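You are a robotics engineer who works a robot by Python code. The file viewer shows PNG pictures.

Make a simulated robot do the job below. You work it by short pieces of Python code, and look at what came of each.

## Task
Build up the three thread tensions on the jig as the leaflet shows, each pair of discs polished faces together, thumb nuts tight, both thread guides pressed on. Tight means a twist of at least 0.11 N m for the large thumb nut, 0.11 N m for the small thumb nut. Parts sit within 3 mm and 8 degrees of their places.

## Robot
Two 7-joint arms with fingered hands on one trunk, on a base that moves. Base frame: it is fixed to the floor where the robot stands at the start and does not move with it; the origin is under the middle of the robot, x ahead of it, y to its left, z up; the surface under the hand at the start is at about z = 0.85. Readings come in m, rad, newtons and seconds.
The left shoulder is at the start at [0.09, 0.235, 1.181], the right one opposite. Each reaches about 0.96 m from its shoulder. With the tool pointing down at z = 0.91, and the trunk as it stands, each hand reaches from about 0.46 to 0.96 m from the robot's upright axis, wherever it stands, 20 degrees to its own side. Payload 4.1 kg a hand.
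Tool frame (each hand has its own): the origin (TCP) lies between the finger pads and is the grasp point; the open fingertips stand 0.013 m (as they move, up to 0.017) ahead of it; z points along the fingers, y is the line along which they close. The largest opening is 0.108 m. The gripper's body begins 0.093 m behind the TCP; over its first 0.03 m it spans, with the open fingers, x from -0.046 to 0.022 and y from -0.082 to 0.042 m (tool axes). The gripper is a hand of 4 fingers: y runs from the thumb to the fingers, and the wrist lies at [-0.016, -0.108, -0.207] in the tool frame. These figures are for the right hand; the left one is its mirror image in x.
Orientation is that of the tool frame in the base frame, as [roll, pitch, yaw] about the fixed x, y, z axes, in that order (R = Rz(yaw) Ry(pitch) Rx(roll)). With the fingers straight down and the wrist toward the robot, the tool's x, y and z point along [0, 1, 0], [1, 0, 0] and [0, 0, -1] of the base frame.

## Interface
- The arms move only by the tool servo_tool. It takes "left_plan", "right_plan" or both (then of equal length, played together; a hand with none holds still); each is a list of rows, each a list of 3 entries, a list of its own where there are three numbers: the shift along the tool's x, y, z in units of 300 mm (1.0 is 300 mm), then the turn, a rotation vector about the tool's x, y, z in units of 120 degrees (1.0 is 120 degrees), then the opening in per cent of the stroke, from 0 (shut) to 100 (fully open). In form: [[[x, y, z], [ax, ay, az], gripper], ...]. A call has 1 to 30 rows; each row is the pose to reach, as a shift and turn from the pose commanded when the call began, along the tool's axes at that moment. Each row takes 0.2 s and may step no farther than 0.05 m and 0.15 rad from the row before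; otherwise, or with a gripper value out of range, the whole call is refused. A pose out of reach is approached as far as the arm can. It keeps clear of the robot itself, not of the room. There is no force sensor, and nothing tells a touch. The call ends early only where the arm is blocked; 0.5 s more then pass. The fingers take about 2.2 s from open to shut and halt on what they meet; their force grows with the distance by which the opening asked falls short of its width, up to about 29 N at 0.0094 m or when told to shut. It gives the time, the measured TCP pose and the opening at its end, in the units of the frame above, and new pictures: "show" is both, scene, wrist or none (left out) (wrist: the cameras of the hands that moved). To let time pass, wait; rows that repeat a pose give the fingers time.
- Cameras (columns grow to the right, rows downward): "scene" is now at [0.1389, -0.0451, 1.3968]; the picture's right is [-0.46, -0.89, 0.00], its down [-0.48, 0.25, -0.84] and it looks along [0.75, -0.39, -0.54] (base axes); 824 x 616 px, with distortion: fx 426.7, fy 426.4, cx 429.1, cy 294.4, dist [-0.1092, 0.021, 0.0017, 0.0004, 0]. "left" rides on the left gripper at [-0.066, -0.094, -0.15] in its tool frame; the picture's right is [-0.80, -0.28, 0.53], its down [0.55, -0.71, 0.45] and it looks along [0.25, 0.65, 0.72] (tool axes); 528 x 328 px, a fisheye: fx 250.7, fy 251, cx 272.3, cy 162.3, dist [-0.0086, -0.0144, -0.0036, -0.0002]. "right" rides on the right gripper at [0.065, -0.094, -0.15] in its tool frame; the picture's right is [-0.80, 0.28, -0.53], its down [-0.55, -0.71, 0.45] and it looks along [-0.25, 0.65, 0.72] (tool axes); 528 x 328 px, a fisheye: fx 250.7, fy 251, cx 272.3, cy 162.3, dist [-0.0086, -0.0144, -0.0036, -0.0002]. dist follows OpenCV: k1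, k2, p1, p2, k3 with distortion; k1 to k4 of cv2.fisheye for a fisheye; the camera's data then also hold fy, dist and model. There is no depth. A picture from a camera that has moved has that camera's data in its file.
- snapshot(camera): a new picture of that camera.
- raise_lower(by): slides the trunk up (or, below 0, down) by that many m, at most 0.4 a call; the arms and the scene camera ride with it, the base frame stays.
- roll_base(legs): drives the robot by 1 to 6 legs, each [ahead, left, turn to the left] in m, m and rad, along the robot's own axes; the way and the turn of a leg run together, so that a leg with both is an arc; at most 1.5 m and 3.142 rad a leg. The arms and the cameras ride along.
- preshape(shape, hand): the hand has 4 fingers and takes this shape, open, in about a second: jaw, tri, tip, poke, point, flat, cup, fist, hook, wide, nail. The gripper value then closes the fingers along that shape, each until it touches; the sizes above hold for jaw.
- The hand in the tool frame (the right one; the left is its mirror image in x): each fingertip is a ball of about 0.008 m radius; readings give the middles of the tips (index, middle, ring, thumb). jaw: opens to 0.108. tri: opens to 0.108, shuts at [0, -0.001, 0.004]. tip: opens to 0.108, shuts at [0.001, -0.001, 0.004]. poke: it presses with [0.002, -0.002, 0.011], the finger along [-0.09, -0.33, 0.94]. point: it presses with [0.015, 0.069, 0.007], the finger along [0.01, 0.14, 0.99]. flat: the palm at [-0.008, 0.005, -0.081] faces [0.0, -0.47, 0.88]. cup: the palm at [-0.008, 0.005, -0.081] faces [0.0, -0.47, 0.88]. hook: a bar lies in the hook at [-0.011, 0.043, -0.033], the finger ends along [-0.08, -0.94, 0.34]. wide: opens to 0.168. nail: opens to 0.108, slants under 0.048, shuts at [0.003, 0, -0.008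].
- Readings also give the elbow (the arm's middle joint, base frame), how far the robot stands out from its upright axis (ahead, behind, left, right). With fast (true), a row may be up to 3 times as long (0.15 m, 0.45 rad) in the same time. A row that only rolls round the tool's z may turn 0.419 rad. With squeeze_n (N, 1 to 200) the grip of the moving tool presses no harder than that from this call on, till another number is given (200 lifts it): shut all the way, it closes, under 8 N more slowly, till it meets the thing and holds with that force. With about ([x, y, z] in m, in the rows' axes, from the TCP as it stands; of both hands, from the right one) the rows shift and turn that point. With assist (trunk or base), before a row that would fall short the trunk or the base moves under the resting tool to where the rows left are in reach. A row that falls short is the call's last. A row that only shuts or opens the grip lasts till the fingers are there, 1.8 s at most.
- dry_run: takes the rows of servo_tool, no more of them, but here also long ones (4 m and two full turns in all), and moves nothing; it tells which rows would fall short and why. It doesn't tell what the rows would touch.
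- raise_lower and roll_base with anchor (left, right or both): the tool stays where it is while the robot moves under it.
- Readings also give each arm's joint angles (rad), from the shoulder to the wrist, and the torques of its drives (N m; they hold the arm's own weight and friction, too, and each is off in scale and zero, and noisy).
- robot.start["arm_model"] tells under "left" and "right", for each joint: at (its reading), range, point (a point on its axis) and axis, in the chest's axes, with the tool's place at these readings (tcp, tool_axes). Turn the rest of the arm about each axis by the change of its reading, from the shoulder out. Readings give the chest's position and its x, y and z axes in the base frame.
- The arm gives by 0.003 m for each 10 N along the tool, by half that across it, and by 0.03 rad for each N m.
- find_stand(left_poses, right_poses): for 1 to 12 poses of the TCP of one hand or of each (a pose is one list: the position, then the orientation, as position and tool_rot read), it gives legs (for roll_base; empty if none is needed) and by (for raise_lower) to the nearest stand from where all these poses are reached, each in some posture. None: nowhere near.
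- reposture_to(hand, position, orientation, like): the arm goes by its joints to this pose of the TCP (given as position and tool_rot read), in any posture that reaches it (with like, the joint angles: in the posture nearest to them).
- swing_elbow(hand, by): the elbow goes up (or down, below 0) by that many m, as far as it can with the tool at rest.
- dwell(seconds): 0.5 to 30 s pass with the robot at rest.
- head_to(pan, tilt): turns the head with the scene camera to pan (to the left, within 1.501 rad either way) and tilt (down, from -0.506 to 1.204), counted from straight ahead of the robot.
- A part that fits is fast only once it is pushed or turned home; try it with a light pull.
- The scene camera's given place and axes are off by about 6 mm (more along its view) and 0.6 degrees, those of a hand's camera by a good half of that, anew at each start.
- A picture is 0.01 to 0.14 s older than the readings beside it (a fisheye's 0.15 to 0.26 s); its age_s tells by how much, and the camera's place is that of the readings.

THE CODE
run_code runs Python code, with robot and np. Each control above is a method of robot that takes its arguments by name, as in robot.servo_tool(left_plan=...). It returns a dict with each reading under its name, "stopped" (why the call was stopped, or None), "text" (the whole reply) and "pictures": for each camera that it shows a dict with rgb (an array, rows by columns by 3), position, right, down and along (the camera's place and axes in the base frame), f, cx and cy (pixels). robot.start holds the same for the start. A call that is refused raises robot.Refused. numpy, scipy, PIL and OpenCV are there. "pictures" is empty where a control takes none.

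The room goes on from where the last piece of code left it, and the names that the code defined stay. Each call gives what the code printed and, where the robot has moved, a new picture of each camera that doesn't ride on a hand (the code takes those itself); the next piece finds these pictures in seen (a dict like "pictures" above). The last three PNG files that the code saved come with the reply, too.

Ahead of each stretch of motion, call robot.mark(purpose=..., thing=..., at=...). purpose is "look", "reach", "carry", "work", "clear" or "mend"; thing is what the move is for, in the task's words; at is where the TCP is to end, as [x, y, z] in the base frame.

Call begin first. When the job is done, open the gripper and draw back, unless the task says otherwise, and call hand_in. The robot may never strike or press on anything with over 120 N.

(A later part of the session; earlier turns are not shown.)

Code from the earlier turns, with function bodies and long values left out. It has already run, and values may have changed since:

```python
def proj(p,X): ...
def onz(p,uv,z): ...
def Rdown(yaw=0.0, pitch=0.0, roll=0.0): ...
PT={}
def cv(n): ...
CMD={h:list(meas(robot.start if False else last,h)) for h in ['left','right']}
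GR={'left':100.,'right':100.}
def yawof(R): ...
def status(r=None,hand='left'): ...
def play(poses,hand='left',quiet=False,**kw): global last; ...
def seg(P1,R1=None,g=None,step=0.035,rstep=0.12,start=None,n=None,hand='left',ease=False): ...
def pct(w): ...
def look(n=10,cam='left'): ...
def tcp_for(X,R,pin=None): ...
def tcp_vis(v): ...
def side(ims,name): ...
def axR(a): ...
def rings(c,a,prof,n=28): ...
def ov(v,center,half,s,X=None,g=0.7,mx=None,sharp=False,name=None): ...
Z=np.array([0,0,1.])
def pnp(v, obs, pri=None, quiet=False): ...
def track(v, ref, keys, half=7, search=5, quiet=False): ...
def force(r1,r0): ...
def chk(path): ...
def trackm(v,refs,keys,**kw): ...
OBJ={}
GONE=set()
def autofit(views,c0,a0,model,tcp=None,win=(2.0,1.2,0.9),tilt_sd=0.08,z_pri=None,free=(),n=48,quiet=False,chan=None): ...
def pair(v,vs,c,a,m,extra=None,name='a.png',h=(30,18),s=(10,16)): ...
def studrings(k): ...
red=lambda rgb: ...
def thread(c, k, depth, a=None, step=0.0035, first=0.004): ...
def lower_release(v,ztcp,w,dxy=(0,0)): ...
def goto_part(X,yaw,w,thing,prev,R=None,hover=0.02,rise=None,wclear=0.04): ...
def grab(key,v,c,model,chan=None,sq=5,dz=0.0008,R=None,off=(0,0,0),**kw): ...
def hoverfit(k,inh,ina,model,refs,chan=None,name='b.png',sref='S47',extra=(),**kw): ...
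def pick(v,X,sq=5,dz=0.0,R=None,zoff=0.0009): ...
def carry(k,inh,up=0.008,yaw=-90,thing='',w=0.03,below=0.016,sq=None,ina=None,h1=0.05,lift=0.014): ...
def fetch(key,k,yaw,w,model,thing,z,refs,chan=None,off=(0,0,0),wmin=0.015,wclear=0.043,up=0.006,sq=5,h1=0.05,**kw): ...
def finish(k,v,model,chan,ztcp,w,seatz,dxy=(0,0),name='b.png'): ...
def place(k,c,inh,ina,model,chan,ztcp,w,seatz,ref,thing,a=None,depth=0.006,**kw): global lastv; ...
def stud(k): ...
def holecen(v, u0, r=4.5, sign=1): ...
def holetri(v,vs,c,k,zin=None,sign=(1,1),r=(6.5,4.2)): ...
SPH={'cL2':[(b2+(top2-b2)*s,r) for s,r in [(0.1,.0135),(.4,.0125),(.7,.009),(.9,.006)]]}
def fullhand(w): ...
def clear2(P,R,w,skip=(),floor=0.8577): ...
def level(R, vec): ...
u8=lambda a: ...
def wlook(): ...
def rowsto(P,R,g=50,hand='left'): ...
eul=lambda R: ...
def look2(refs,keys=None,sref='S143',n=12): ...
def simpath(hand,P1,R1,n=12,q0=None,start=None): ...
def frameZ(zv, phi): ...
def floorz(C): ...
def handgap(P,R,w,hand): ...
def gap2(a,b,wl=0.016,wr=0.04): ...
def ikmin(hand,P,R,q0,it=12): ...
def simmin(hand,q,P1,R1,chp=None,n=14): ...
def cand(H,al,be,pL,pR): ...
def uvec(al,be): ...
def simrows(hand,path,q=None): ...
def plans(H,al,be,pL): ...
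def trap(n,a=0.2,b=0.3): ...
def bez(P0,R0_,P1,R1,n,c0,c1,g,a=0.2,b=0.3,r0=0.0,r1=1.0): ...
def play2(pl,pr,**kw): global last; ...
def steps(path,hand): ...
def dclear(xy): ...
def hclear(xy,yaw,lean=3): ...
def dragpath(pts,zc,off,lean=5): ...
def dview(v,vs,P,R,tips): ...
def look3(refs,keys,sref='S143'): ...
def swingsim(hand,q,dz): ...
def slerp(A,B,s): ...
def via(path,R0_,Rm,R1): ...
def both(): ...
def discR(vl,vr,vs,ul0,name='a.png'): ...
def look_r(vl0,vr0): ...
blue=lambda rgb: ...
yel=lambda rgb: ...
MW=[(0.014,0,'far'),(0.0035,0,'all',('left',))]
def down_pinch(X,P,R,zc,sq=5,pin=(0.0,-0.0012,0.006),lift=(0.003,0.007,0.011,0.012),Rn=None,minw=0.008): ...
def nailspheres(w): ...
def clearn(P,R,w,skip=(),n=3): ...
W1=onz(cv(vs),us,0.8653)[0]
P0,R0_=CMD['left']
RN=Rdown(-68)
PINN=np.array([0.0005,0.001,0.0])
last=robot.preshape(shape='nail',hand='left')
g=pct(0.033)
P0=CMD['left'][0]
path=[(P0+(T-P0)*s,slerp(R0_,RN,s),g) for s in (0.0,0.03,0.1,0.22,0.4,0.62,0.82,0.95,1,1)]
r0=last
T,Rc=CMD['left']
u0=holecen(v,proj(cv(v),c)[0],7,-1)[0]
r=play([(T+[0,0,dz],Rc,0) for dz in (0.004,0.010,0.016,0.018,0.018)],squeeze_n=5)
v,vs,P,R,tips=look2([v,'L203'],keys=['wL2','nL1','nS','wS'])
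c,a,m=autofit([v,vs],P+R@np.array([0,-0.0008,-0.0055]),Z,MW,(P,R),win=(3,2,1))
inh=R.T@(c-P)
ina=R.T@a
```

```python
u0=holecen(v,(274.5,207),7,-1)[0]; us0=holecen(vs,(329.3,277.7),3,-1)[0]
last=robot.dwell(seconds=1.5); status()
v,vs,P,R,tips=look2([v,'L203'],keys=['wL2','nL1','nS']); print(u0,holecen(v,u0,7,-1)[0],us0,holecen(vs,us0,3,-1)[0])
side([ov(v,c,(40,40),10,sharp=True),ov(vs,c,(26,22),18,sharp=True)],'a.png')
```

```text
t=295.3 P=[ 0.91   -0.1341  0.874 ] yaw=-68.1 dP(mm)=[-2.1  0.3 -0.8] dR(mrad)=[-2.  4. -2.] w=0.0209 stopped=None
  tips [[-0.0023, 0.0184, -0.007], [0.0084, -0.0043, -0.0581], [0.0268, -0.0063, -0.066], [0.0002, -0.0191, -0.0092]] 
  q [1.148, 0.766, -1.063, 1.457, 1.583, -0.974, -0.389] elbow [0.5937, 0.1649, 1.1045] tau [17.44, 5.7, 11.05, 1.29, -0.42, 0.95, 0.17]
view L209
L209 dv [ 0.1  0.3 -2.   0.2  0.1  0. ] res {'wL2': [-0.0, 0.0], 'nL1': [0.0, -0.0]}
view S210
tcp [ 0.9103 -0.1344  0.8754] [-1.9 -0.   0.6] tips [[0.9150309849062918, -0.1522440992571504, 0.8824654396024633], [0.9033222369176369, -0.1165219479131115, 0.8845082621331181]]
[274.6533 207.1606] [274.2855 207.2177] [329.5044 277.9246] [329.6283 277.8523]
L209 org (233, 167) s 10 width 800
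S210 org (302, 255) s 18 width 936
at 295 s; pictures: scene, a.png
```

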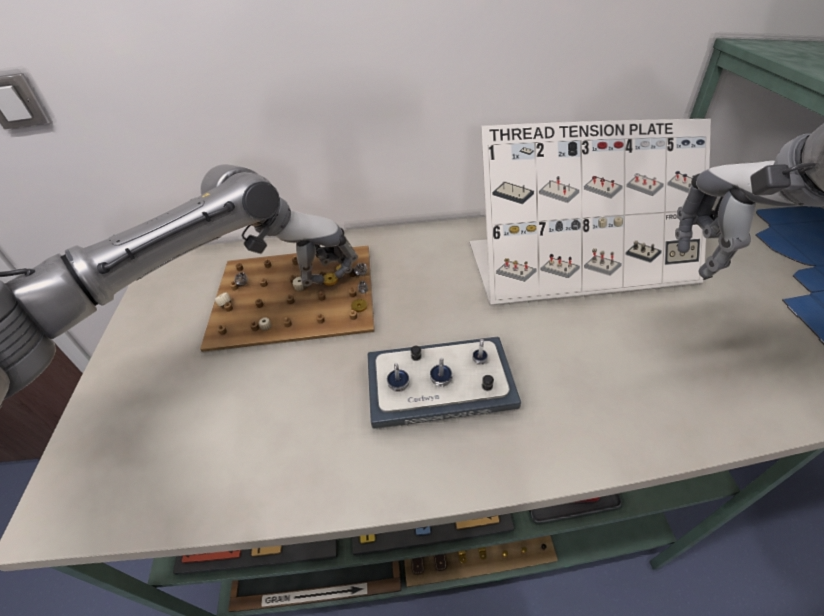

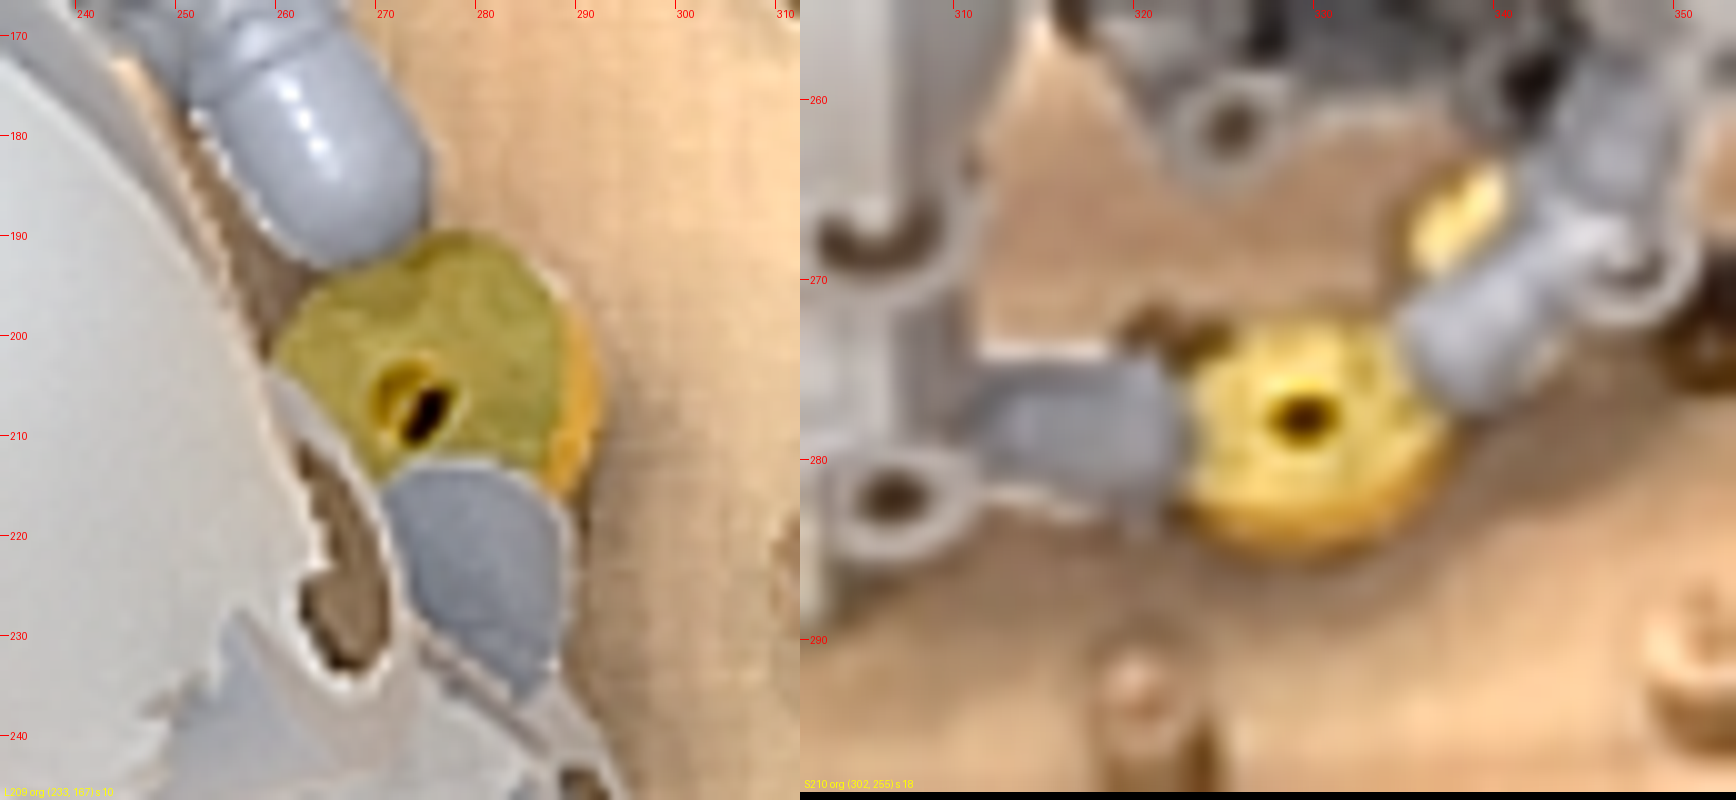

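```python
def jigobs():
    return {'s1':(stud('s1')[:2],0.0033,0.923),'s2':(stud('s2')[:2],0.0033,0.923),'s3':(stud('s3')[:2],0.0033,0.923),'g1':(np.array([0.7145,-0.2758]),0.008,0.896),'g2':(np.array([0.6493,-0.3715]),0.008,0.896),
            'd1':(stud('s1')[:2],0.016,0.894),'d2':(stud('s2')[:2],0.016,0.894),'d3':(stud('s3')[:2],0.012,0.894),**JX}
JX={}
def sweep(path,S,skip=(),board=True,first=0):
    seq=[(CMD['left'][0],CMD['left'][1],0)]+list(path); obs=jigobs(); res={}
    if board: obs.update(OBJ)
    for a_,b_ in list(zip(seq[:-1],seq[1:]))[first:]:
        for s in (0.33,0.66,1):
            C=a_[0]+(b_[0]-a_[0])*s+S[:,:3]@slerp(a_[1],b_[1],s).T
            for k,(xy,r_,z) in obs.items():
                if k in skip: continue
                dh=np.maximum(np.linalg.norm(C[:,:2]-xy,axis=1)-r_,0); dz=np.maximum(C[:,2]-z,0); res[k]=min(res.get(k,1),(np.hypot(dh,dz)-S[:,3]).min())
            if board:
                for k,l in SPH.items():
                    if k not in skip: res[k]=min(res.get(k,1),min((np.linalg.norm(C-c_,axis=1)-r_-S[:,3]).min() for c_,r_ in l))
    return [(k,round(float(x)*1000,1)) for k,x in sorted(res.items(),key=lambda t:t[1])[:4]]
def ringS(c_,r_,rs=0.004,n=10): return np.array([[c_[0]+(r_-rs)*np.cos(t),c_[1]+(r_-rs)*np.sin(t),c_[2],rs] for t in np.linspace(0,2*np.pi,n,endpoint=False)])
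def carry2(k,bottom,S,yaw,thing,ina=None,up=0.010,n=15,h0=0.10,h1=0.06,sq=5,off=(-0.0015,0,0.002),Rn=None):
    R_=Rdown(yaw) if Rn is None else Rn
    if ina is not None: R_=axR(R_@ina).T@R_
    T=stud(k)+[0,0,up]-R_@bottom; P0,R0_=CMD['left']
    path=bez(P0,R0_,T-np.array(off),R_,n,np.array([0,0,h0]),np.array([0,0,h1]),GR['left'],a=0.3,b=0.35,r0=0.05,r1=0.9); path+=[path[-1]]
    sw=sweep(path,S,first=1); res=simrows('left',path); print(sw,steps(path,'left'),np.round(res[1:5],2))
    assert chk(path) and sw[0][1]>1.5 and res[4]>0.97 and steps(path,'left')[1]<0.15
    robot.mark(purpose='carry',thing=thing,at=T.tolist())
    return play(path,squeeze_n=sq)
JK2=['tC','tw','tn','kFR','kFL','kBL']
def lookj(refs,n=15):
    v=look(n); o=trackm(v,list(refs),JK2+['p1t','p2t','wL2'][:2]); pnp(v,o,pri=np.r_[[.002]*3,[.002]*3])
    vs=look(6,'scene'); pnp(vs,track(vs,'S143',JK2+[k for k in ('wL2','nL1','nS') if k not in GONE],5,3),quiet=True)
    P,R=tcp_vis(v); print('tcp',P,((P-CMD['left'][0])*1000).round(1)); return v,vs,P,R
inh=np.array([0.0,-0.0013,-0.0055]); Sw=np.r_[nailspheres(0.021),ringS(inh+[0,0,0.004],0.014)]
r=carry2('s2',inh+[0,0,0.0073],Sw,-68,'large washer')
v,vs,P,R=lookj(['L78','L90','L31','L5'])
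MW2=[(0.014,0,'all'),(0.0035,0,'all',('left',)),(0.0138,-0.0055,'near')]
c,a,m=autofit([v,vs],P+R@inh,Z,MW2,(P,R),tilt_sd=0.15); print('off',((c-stud('s2'))*1000).round(1),'inh',(R.T@(c-P)*1000).round(1))
pair(v,vs,c,a,m,studrings('s2'),h=(36,22),s=(10,16),name='a.png')
```

```text
[('s2', 8.3), ('pin23', 14.9), ('peg23', 16.3), ('nL1', 19.5)] (0.034, 0.0) [0.   0.28 0.28 1.09]
16 every row is in reach
t=299.0 P=[ 0.671  -0.3101  0.9318] yaw=-68.0 dP(mm)=[-2.5 -0.5 -0.8] dR(mrad)=[-1. -1.  0.] w=0.0192 stopped=None
  tips [[-0.0023, 0.0184, -0.007], [0.0084, -0.0043, -0.0581], [0.0268, -0.0063, -0.066], [0.0002, -0.0191, -0.0092]] 
  q [1.169, 0.688, -1.187, 2.25, 0.99, -1.129, 0.618] elbow [0.6048, 0.1357, 1.0902] tau [13.3, 2.47, 10.67, 1.84, -0.96, 0.83, 0.11]
view L211
L211 dv [ 0.5 -0.1 -1.1  0.1 -0.1 -0.3] res {'tC': [-0.0, 0.1], 'tw': [-0.1, 0.1], 'tn': [-0.1, 0.1], 'kFR': [0.0, 0.2], 'kFL': [0.1, -0.3], 'p2t': [0.1, -0.3]}
view S212
tcp [ 0.6713 -0.3092  0.9325] [-2.1  0.4 -0.1]
fit [ 0.6718 -0.3082  0.9368] tilt [-1.9 -5.1] rms 0.38 sd [0.4 0.3 0.6 0.9 1.6] n {('L211', 0): 22, ('L211', 1): 12, ('L211', 2): 8, ('S212', 0): 15, ('S212', 2): 7} model 
off [ 0.3  0.3 14. ] inh [ 0.8 -0.8 -4.2]
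L211 org (237, 171) s 10 width 720
S212 org (418, 329) s 16 width 704
at 299 s; pictures: scene, a.png
```

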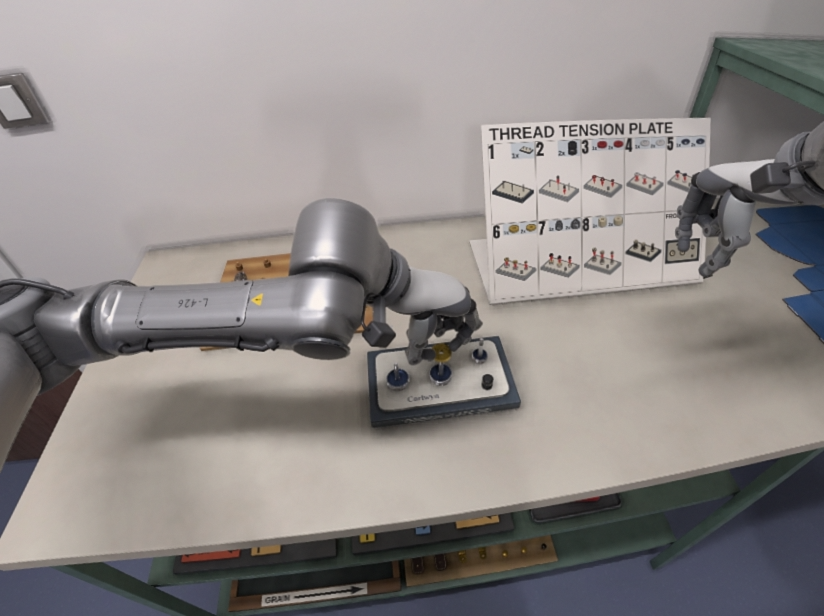

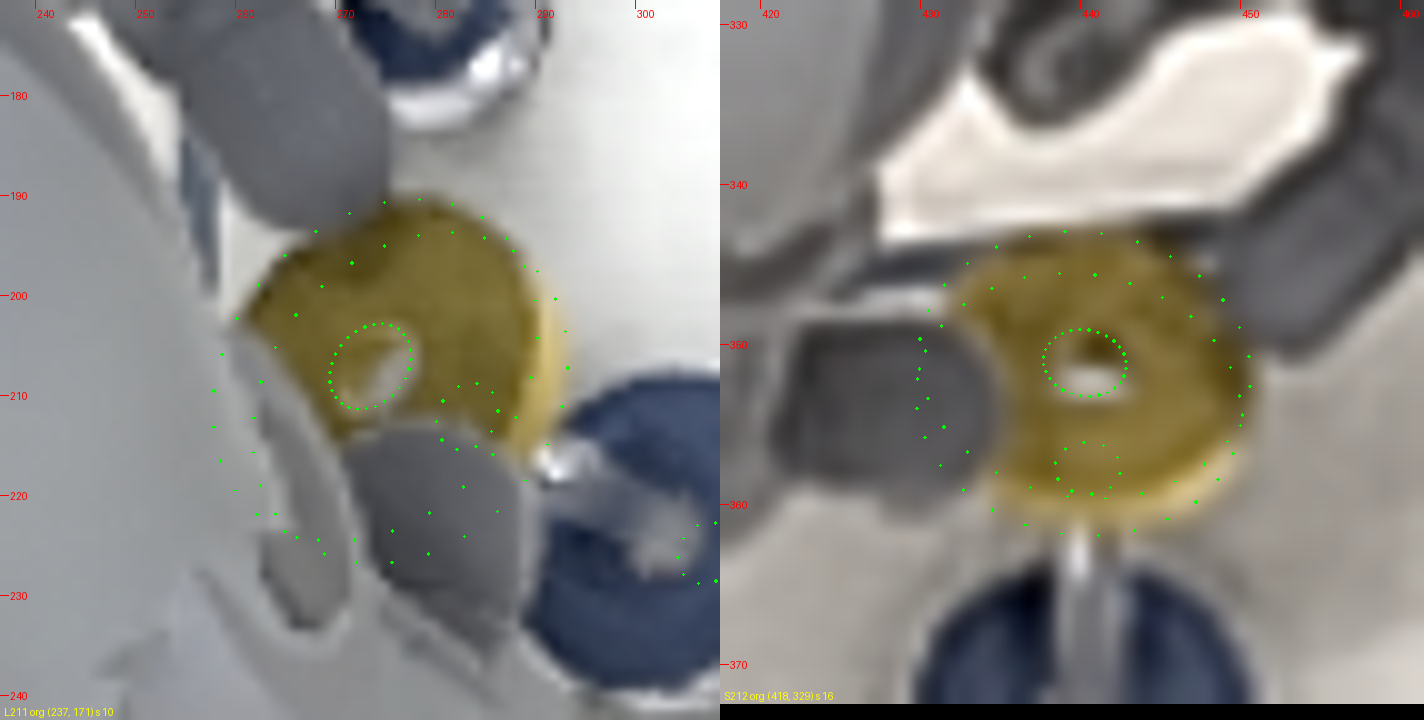

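```python
a_use=(a*0.75+Z*0.25); a_use/=np.linalg.norm(a_use)
cb=c-a*0.005
robot.mark(purpose='carry',thing='large washer',at=[*stud('s2')[:2],0.893])
path=thread(cb,'s2',0.009,a_use,step=0.0035,first=0.005); path+=[path[-1]]
r0=last; r=play(path,squeeze_n=5); print(force(r,r0))
inh=R.T@(c-P); ina=R.T@a
v,vs,P,R=lookj([v])
c,a,m=autofit([v,vs],P+R@inh,R@ina,[MW2[0],MW2[2]],(P,R),tilt_sd=0.15); print('off',((c-stud('s2'))*1000).round(1),'moved in hand',((R.T@(c-P)-inh)*1000).round(1))
pair(v,vs,c,a,m,studrings('s2'),h=(36,22),s=(10,16),name='a.png')
```

```text
t=300.9 P=[ 0.6716 -0.3105  0.9146] yaw=-67.9 dP(mm)=[-1.4 -0.2 -0.1] dR(mrad)=[-6.  1.  1.] w=0.0189 stopped=None
  tips [[-0.0015, 0.0172, -0.0077], [0.0084, -0.0043, -0.0581], [0.0268, -0.0063, -0.066], [0.0001, -0.0188, -0.008]] 
  q [1.098, 0.698, -1.18, 2.236, 0.96, -1.052, 0.59] elbow [0.5942, 0.1477, 1.0695] tau [14.11, 2.53, 10.35, 2.39, -1.15, 1.1, 0.22]
[-0.2 -0.5  1.4]
view L213
L213 dv [-0.   0.7 -2.   0.5  0.1 -0.8] res {'tC': [-0.2, -0.0], 'tw': [0.0, -0.0], 'tn': [-0.0, -0.0], 'kFR': [0.1, -0.2], 'p2t': [0.2, 0.4]}
view S214
tcp [ 0.6715 -0.3095  0.9157] [-1.5  0.8  1. ]
fit [ 0.6724 -0.3084  0.9183] tilt [2.1 4.5] rms 0.33 sd [0.3 0.2 0.4 0.6 1.2] n {('L213', 0): 22, ('L213', 1): 11, ('S214', 0): 17, ('S214', 1): 9} model 
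off [ 0.9 -0.  -4.5] moved in hand [0.3 0.3 1.6]
L213 org (238, 171) s 10 width 720
S214 org (418, 337) s 16 width 704
at 301 s; pictures: scene, a.png
```

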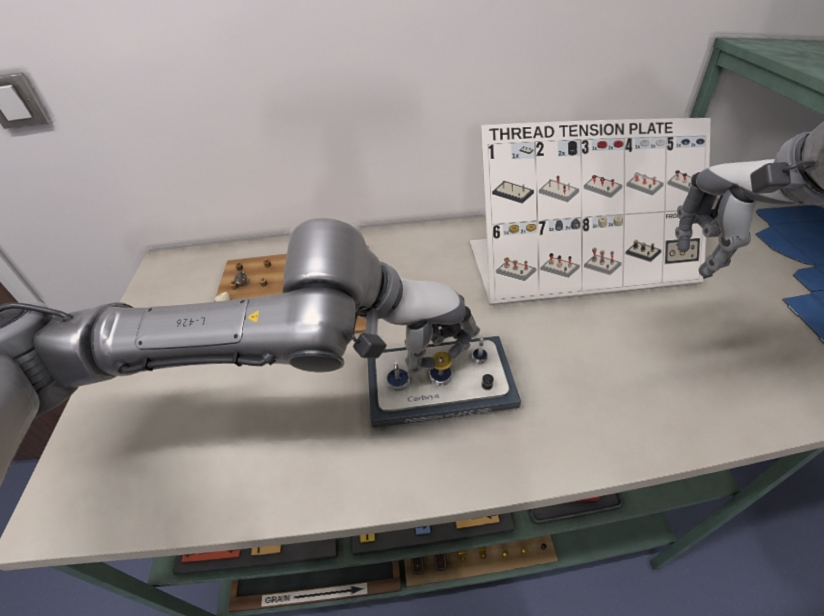

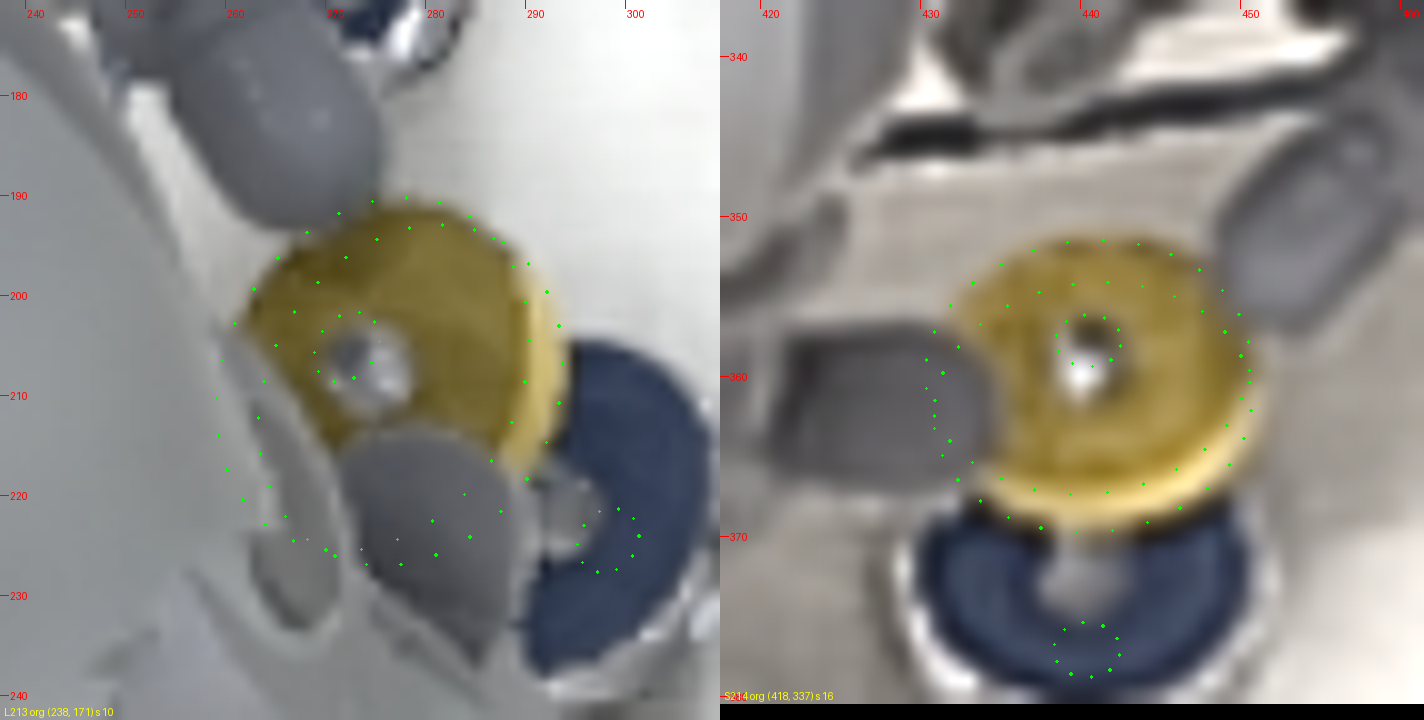

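```python
P0,Rc=CMD['left']; T=P0+[-0.0005,0,-0.0215]
path=seg(T,n=5,ease=True)+[(T,Rc,pct(0.034))]
print(sweep([(T+[-0.0015,0.0008,0.001],Rc,0)],nailspheres(0.034),skip=('s2','d2'),board=False))
r0=last; r=play(path,squeeze_n=5); print(force(r,r0))
v,vs,P,R=lookj([v])
seat=np.r_[stud('s2')[:2],0.894]
c,a,m=autofit([v,vs],seat,Z,[MW2[0]],(P,R),chan=yel,win=(3,2,1)); print('seat',c,((c-seat)*1000).round(1))
pair(v,vs,c,a,m,studrings('s2'),h=(36,22),s=(10,16),name='a.png')
```

```text
[('d1', 7.2), ('s1', 8.4), ('s3', 11.6), ('d3', 18.7)]
t=303.4 P=[ 0.671  -0.3094  0.8935] yaw=-67.9 dP(mm)=[-1.5  0.9  0.3] dR(mrad)=[-6.  1.  1.] w=0.0352 stopped=None
  tips [[-0.0001, 0.0252, -0.0079], [0.009, -0.0042, -0.0524], [0.0266, -0.0074, -0.0611], [-0.0007, -0.0257, -0.0106]] 
  q [1.07, 0.691, -1.216, 2.222, 0.909, -1.023, 0.588] elbow [0.5916, 0.1492, 1.0559] tau [13.48, 1.69, 10.1, 3.08, -0.96, 0.94, 0.15]
[-1.1  0.6 -0.3]
view L215
L215 dv [-0.3 -0.  -1.3 -0.2  0.2  0.5] res {'tC': [0.1, -0.1], 'tw': [-0.0, 0.0], 'tn': [-0.0, 0.0], 'kFR': [-0.2, -0.2], 'p2t': [0.1, 0.3]}
view S216
tcp [ 0.6701 -0.3099  0.8936] [-2.4  0.4  0.5]
fit [ 0.6713 -0.3092  0.8928] tilt [-12.    4.9] rms 0.21 sd [0.3 0.2 0.6 1.9 1.8] n {('L215', 0): 26, ('S216', 0): 24} model 
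seat [ 0.6713 -0.3092  0.8928] [-0.1 -0.7 -1.2]
L215 org (240, 172) s 10 width 720
S216 org (419, 348) s 16 width 704
at 303 s; pictures: scene, a.png
```

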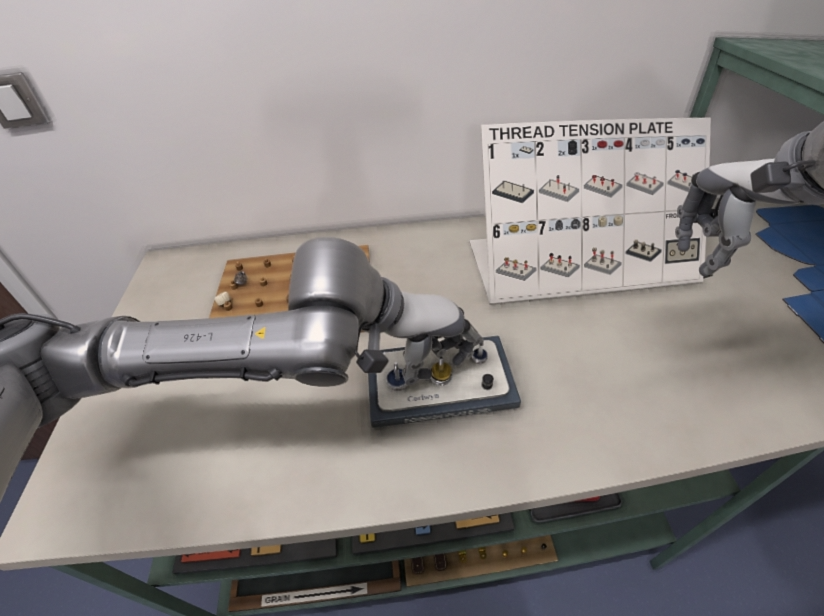

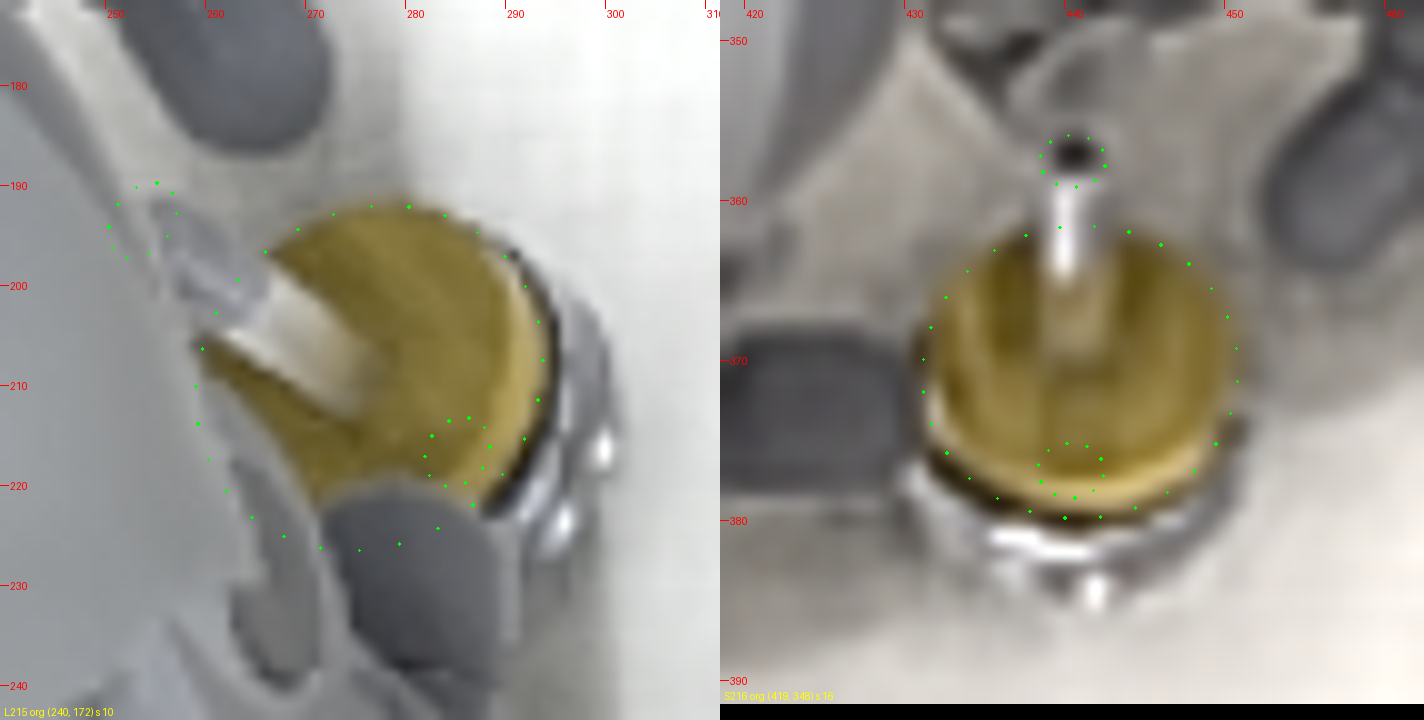

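```python
def reach2(X,Rn,w,zh,thing,S,pin=(0.0,0.0,0.0),n=14,h0=0.12,h1=0.07,off=(-0.0012,0,0),zend=None,skip=(),minc=1.5):
    P0,R0_=CMD['left']; T=np.r_[(tcp_for(X,Rn,np.array(pin))-np.array(off))[:2],zh]
    path=bez(P0,R0_,T,Rn,n,np.array([0,0,h0]),np.array([0,0,h1]),pct(w),a=0.2,b=0.35,r0=0.12,r1=0.88)
    path=[(p_[0],p_[1],GR['left'] if i<n*0.35 else p_[2]) for i,p_ in enumerate(path)]; path+=[path[-1]]
    sw=sweep(path,S,first=1,skip=skip); res=simrows('left',path); print(sw,steps(path,'left'),np.round(res[1:5],2))
    assert chk(path) and sw[0][1]>minc and res[4]>0.97 and steps(path,'left')[1]<0.15 and steps(path,'left')[0]<0.05
    robot.mark(purpose='reach',thing=thing,at=[*T[:2],zend or zh])
    return play(path)
r=reach2(PT['wL2'],Rdown(-76),0.034,0.876,'large washer',nailspheres(0.034),zend=0.859,skip=('d2',))
v,vs,P,R,tips=look2(['L199','L165','L142'],keys=['wL2','nL1','nS','wS','tC','tw','tn','kFL','kBL'])
c,a,m=autofit([v,vs],PT['wL2'],Z,MW,(P,R),tilt_sd=0.02)
pair(v,vs,c,a,m,h=(36,22),s=(10,16),name='a.png')
```

```text
[('s1', 6.8), ('s2', 13.7), ('s3', 14.5), ('wL2', 14.7)] (0.029, 0.02) [0.   0.3  0.87 1.06]
15 every row is in reach
t=306.6 P=[ 0.8489 -0.1865  0.8749] yaw=-76.1 dP(mm)=[-1.5 -0.  -1.1] dR(mrad)=[-3.  6. -1.] w=0.0342 stopped=None
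  tips [[-0.0001, 0.0252, -0.0079], [0.009, -0.0052, -0.0515], [0.0269, -0.0071, -0.0603], [0.0008, -0.0251, -0.0089]] 
  q [1.162, 0.784, -1.131, 1.667, 1.56, -0.942, -0.314] elbow [0.5944, 0.1658, 1.1048] tau [16.54, 5.27, 10.99, 2.11, -0.48, 1.01, 0.19]
view L217
L217 dv [ 0.8 -0.1  0.6 -0.1  0.2 -0.1] res {'wL2': [0.0, 0.0], 'kBL': [-0.2, 0.0], 'kFL': [0.2, -0.0]}
view S218
tcp [ 0.8488 -0.1879  0.8766] [-1.6 -1.4  0.6] tips [[0.8547564128547135, -0.21238671886393867, 0.8845229641272642], [0.8436755041246331, -0.16331258656603315, 0.8854411149445566]]
fit [ 0.8485 -0.1862  0.8663] tilt [-1.7  0. ] rms 0.28 sd [0.2 0.2 0.3 1.2 0.8] n {('L217', 0): 19, ('L217', 1): 14, ('S218', 0): 16} model 
L217 org (248, 177) s 10 width 720
S218 org (336, 281) s 16 width 704
at 307 s; pictures: scene, a.png
```

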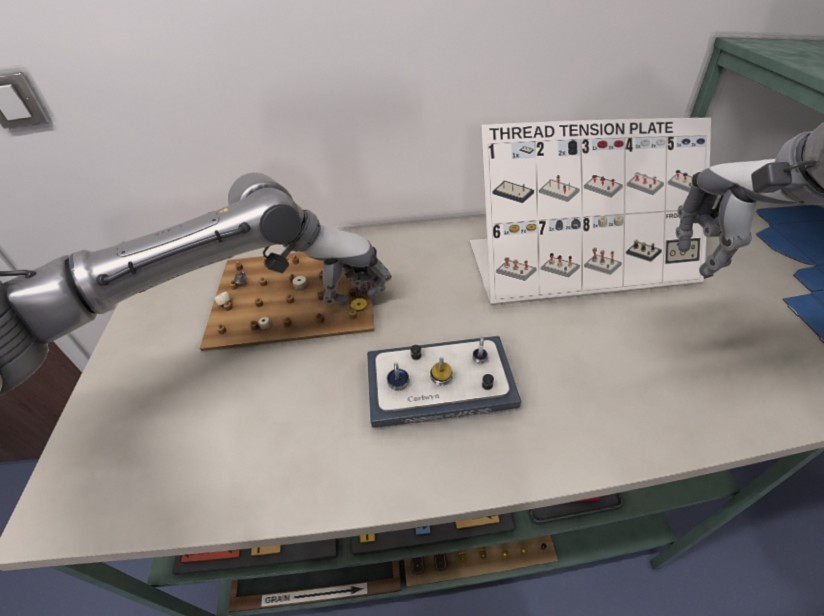

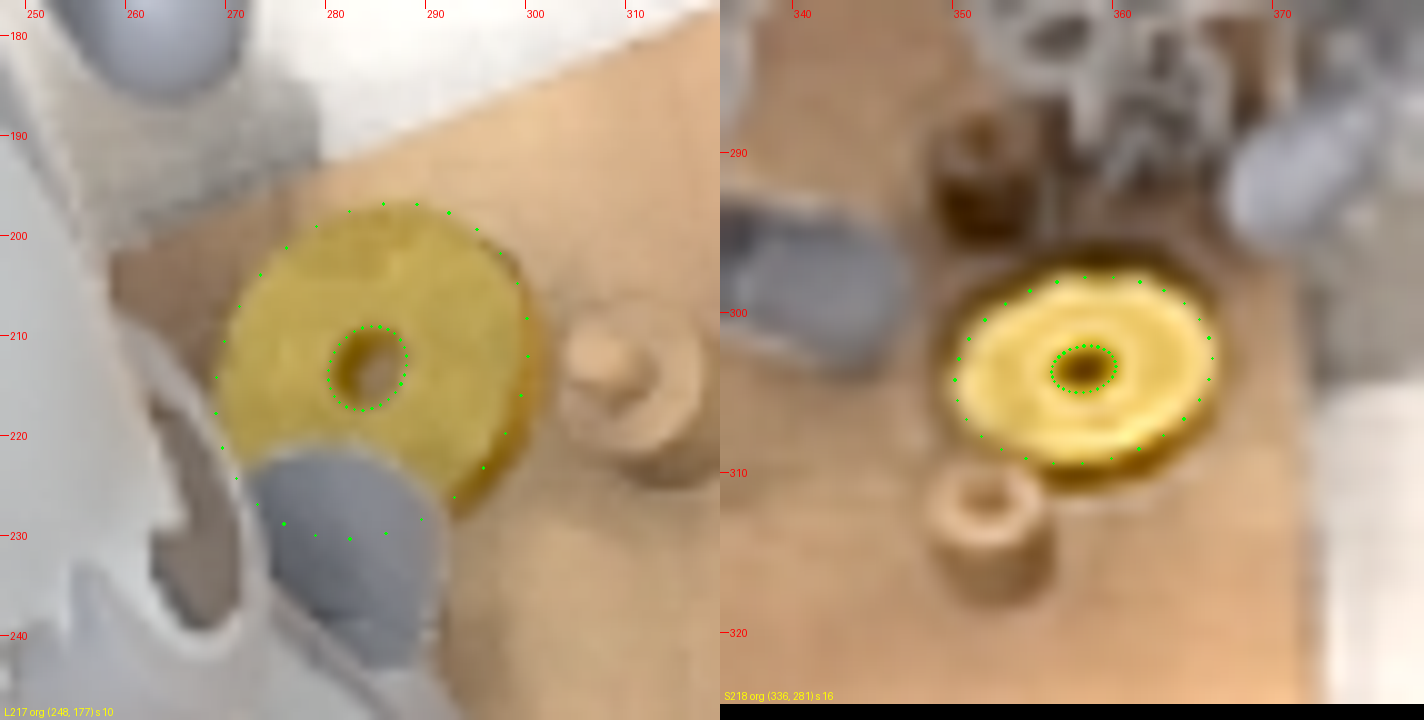

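```python
r=down_pinch(c,P,R,0.8568,pin=(-0.0003,0.0025,0.0),lift=(0.004,0.010,0.016,0.018),minw=0.018); GONE.add('wL2'); OBJ.pop('wL2',None)
v,vs,P,R,tips=look2([v,'L165'],keys=['nL1','nS','wS','tC','tw','tn','kFL','kBL'])
c,a,m=autofit([v,vs],P+R@np.array([0,-0.001,-0.005]),Z,MW2,(P,R),win=(3,2,1),tilt_sd=0.15); inh=R.T@(c-P); ina=R.T@a; print((inh*1000).round(1),ina)
pair(v,vs,c,a,m,h=(36,22),s=(10,16),name='a.png')
```

```text
t=308.3 P=[ 0.8475 -0.1823  0.8582] yaw=-76.1 dP(mm)=[-2.3 -0.1  1.4] dR(mrad)=[-5.  3. -1.] w=0.0222 stopped=None
  tips [[-0.0019, 0.02, -0.009], [0.009, -0.0052, -0.0515], [0.0269, -0.0071, -0.0603], [-0.0006, -0.0187, -0.0092]] 
  q [1.136, 0.778, -1.134, 1.656, 1.546, -0.923, -0.333] elbow [0.5894, 0.1706, 1.0925] tau [14.27, 5.93, 8.1, 0.92, -0.52, -0.48, 0.15]
t=309.8 P=[ 0.8475 -0.1833  0.8754] yaw=-76.0 dP(mm)=[-2.3 -1.1  0.6] dR(mrad)=[-1.  5. -0.] w=0.0166 stopped=None
  tips [[-0.0033, 0.0165, -0.0084], [0.009, -0.0035, -0.0574], [0.0266, -0.0058, -0.066], [-0.0011, -0.0144, -0.0084]] 
  q [1.154, 0.791, -1.124, 1.672, 1.559, -0.946, -0.319] elbow [0.5917, 0.1691, 1.1053] tau [16.23, 4.58, 11.24, 1.47, -0.49, 0.9, 0.11]
view L219
L219 dv [ 0.5  0.5  0.1  0.7 -0.3 -1.8] res {'kBL': [-0.4, 0.1], 'wS': [-0.0, -0.0], 'tC': [-0.0, -0.1], 'tw': [0.3, -0.0], 'tn': [1.0, 0.6], 'kFL': [-0.1, -0.3]}
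view S220
tcp [ 0.848  -0.1833  0.8747] [-1.8 -1.1 -0.1] tips [[0.8487595523023735, -0.20007169100163902, 0.88312622001956], [0.843512371939404, -0.16954119319799824, 0.8830500485002607]]
fit [ 0.8491 -0.1842  0.8744] tilt [-13.2  -2.3] rms 0.36 sd [0.2 0.2 0.4 1.6 3.2] n {('L219', 0): 11, ('L219', 1): 5, ('L219', 2): 10, ('S220', 0): 3, ('S220', 2): 13} model 
[0.9 1.1 0.3] [-0.2329 -0.0139 -0.9724]
L219 org (239, 170) s 10 width 720
S220 org (334, 278) s 16 width 704
at 310 s; pictures: scene, a.png
```

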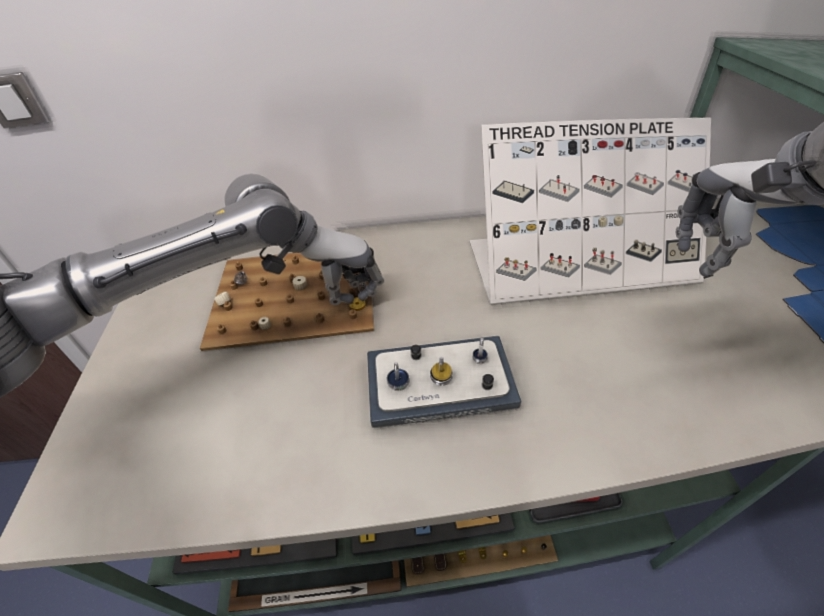

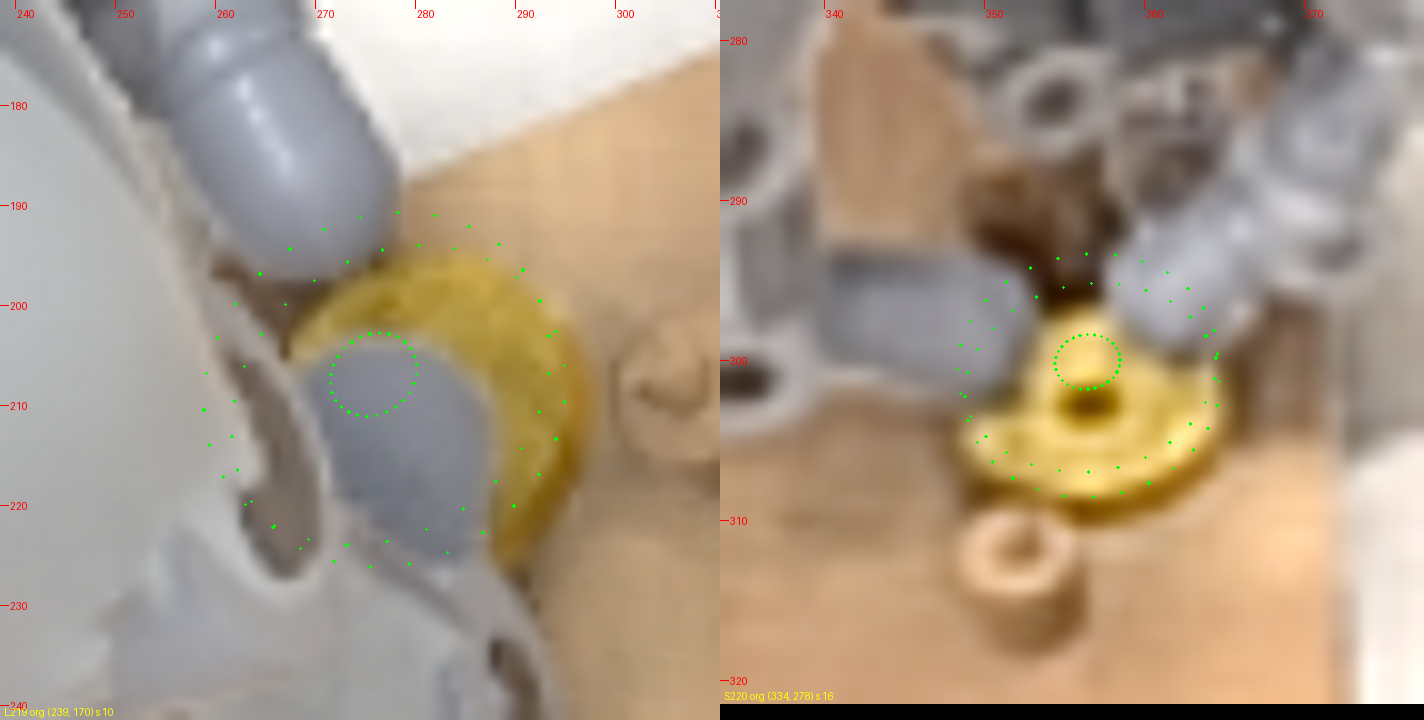

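```python
us,_=holecen(vs,(356.4,302.7),3,-1); W2=onz(cv(vs),us,0.8660)[0]; print(W2)
P0,Rc=CMD['left']; g=pct(0.035)
T=tcp_for(W2,R,np.array([-0.0005,0.0015,0]))-(P-P0); T[2]=0.853
robot.mark(purpose='mend',thing='large washer: grip it anew',at=[*T[:2],0.859])
r0=last
r=play([(P0,Rc,g)]+[(np.r_[T[:2],z],Rc,g) for z in (0.870,0.863,0.857,0.853)]+[(T,Rc,0)]+[(T,Rc,0)]*3,squeeze_n=5); print(force(r,r0))
v,vs,P,R,tips=look2([v,'L165'],keys=['nL1','nS','wS','tC','tw','kFL','kBL'])
c,a,m=autofit([v,vs],np.r_[(P+R@np.array([-0.001,0,0]))[:2],0.866],Z,MW,(P,R),win=(3,2,1),tilt_sd=0.1); print((R.T@(c-P)*1000).round(1))
side([ov(v,c,(40,40),10,X=np.r_[rings(c,a,m),tips],sharp=True),ov(vs,c,(28,22),18,X=tips,sharp=True)],'a.png')
```

```text
[ 0.8511 -0.1834  0.866 ]
t=313.3 P=[ 0.8535 -0.1828  0.8573] yaw=-76.0 dP(mm)=[ 0.5 -2.   4.3] dR(mrad)=[-6. -5. -0.] w=0.0252 stopped=None
  tips [[-0.002, 0.0202, -0.0095], [0.0084, -0.0029, -0.0547], [0.0274, -0.0073, -0.0621], [-0.001, -0.0177, -0.0108]] 
  q [1.133, 0.77, -1.127, 1.639, 1.545, -0.927, -0.349] elbow [0.5912, 0.1668, 1.0938] tau [12.36, 4.29, 4.73, 0.3, -0.51, -0.98, 0.12]
[-2.1  3.7 -8.2]
view L221
L221 dv [-0.7 -0.9 -0.9  0.5 -2.6 -0.8] res {'kBL': [0.6, -0.0], 'wS': [-0.2, -0.2], 'tC': [-0.5, 0.1], 'tw': [-0.0, 0.1], 'kFL': [0.0, 0.1]}
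view S222
tcp [ 0.8524 -0.1842  0.8583] [-0.6 -3.4  5.3] tips [[0.8552191643223204, -0.20422208765280603, 0.867968384258173], [0.8470888694437695, -0.16718209503361875, 0.8689868399314152]]
fit [ 0.8501 -0.1835  0.8682] tilt [ 4.6 -0.4] rms 0.38 sd [0.5 0.6 0.8 1.5 1.9] n {('L221', 0): 15, ('L221', 1): 4, ('S222', 0): 8} model 
[-2.  -1.1 -9.9]
L221 org (232, 163) s 10 width 800
S222 org (328, 280) s 18 width 1008
at 313 s; pictures: scene, a.png
```

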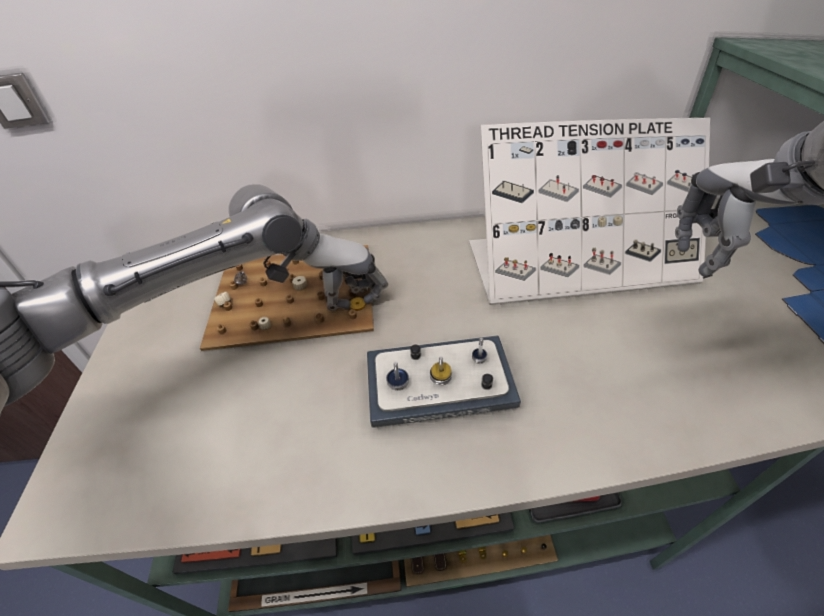

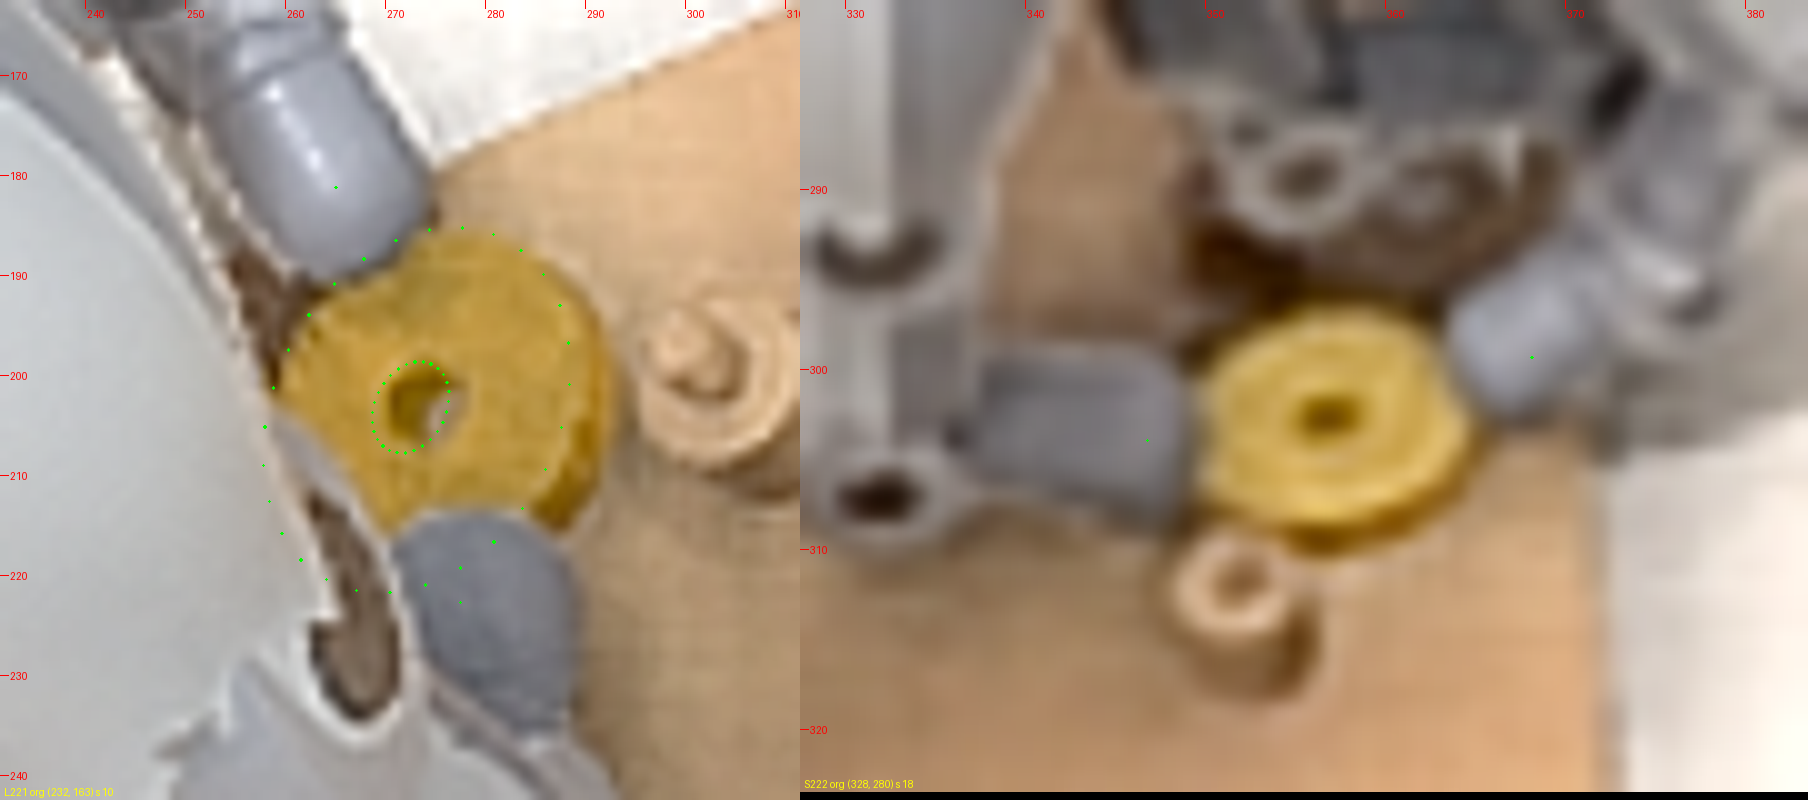

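```python
T,Rc=CMD['left']
r=play([(T+[0,0,dz],Rc,0) for dz in (0.007,0.014,0.020,0.022,0.022,0.022)],squeeze_n=5)
v,vs,P,R,tips=look2([v,'L219'],keys=['nL1','nS','wS','tC','tw','kFL','kBL'])
c,a,m=autofit([v,vs],P+R@np.array([-0.001,-0.001,-0.0065]),Z,MW2,(P,R),win=(3,2,1),tilt_sd=0.15); inh=R.T@(c-P); ina=R.T@a; print((inh*1000).round(1),ina)
side([ov(v,c,(40,40),10,X=np.r_[rings(c,a,m),tips],sharp=True),ov(vs,c,(28,22),18,X=tips,sharp=True)],'a.png')
```

```text
t=315.0 P=[ 0.8511 -0.1794  0.8757] yaw=-76.1 dP(mm)=[-1.9  1.4  0.7] dR(mrad)=[-0. -1. -1.] w=0.0187 stopped=None
  tips [[-0.0021, 0.018, -0.0075], [0.0085, -0.0023, -0.0579], [0.027, -0.0058, -0.0658], [-0.001, -0.0178, -0.0093]] 
  q [1.152, 0.789, -1.115, 1.663, 1.557, -0.955, -0.328] elbow [0.5933, 0.1706, 1.1013] tau [17.28, 5.22, 11.34, 1.7, -0.53, 0.97, 0.17]
view L223
L223 dv [-0.5 -1.  -2.2  0.1 -0.4 -0.9] res {'wS': [-0.0, -0.1], 'tC': [0.1, -0.2], 'tw': [-0.0, 0.2], 'kFL': [-0.1, 0.1], 'kBL': [0.0, 0.0]}
view S224
tcp [ 0.8508 -0.1809  0.8759] [-2.2 -0.1  0.9] tips [[0.8530491747950256, -0.1988731767309417, 0.8833982632408852], [0.8455383572252227, -0.16384979711517386, 0.8851419661177993]]
fit [ 0.8493 -0.1814  0.8786] tilt [-11.2  -3.1] rms 0.39 sd [0.2 0.2 0.3 1.3 2.2] n {('L223', 0): 16, ('L223', 1): 6, ('L223', 2): 6, ('S224', 0): 9, ('S224', 2): 13} model 
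[-1.6  0.1 -2.7] [-0.1991  0.0073 -0.98  ]
L223 org (236, 165) s 10 width 800
S224 org (326, 276) s 18 width 1008
at 315 s; pictures: scene, a.png
```

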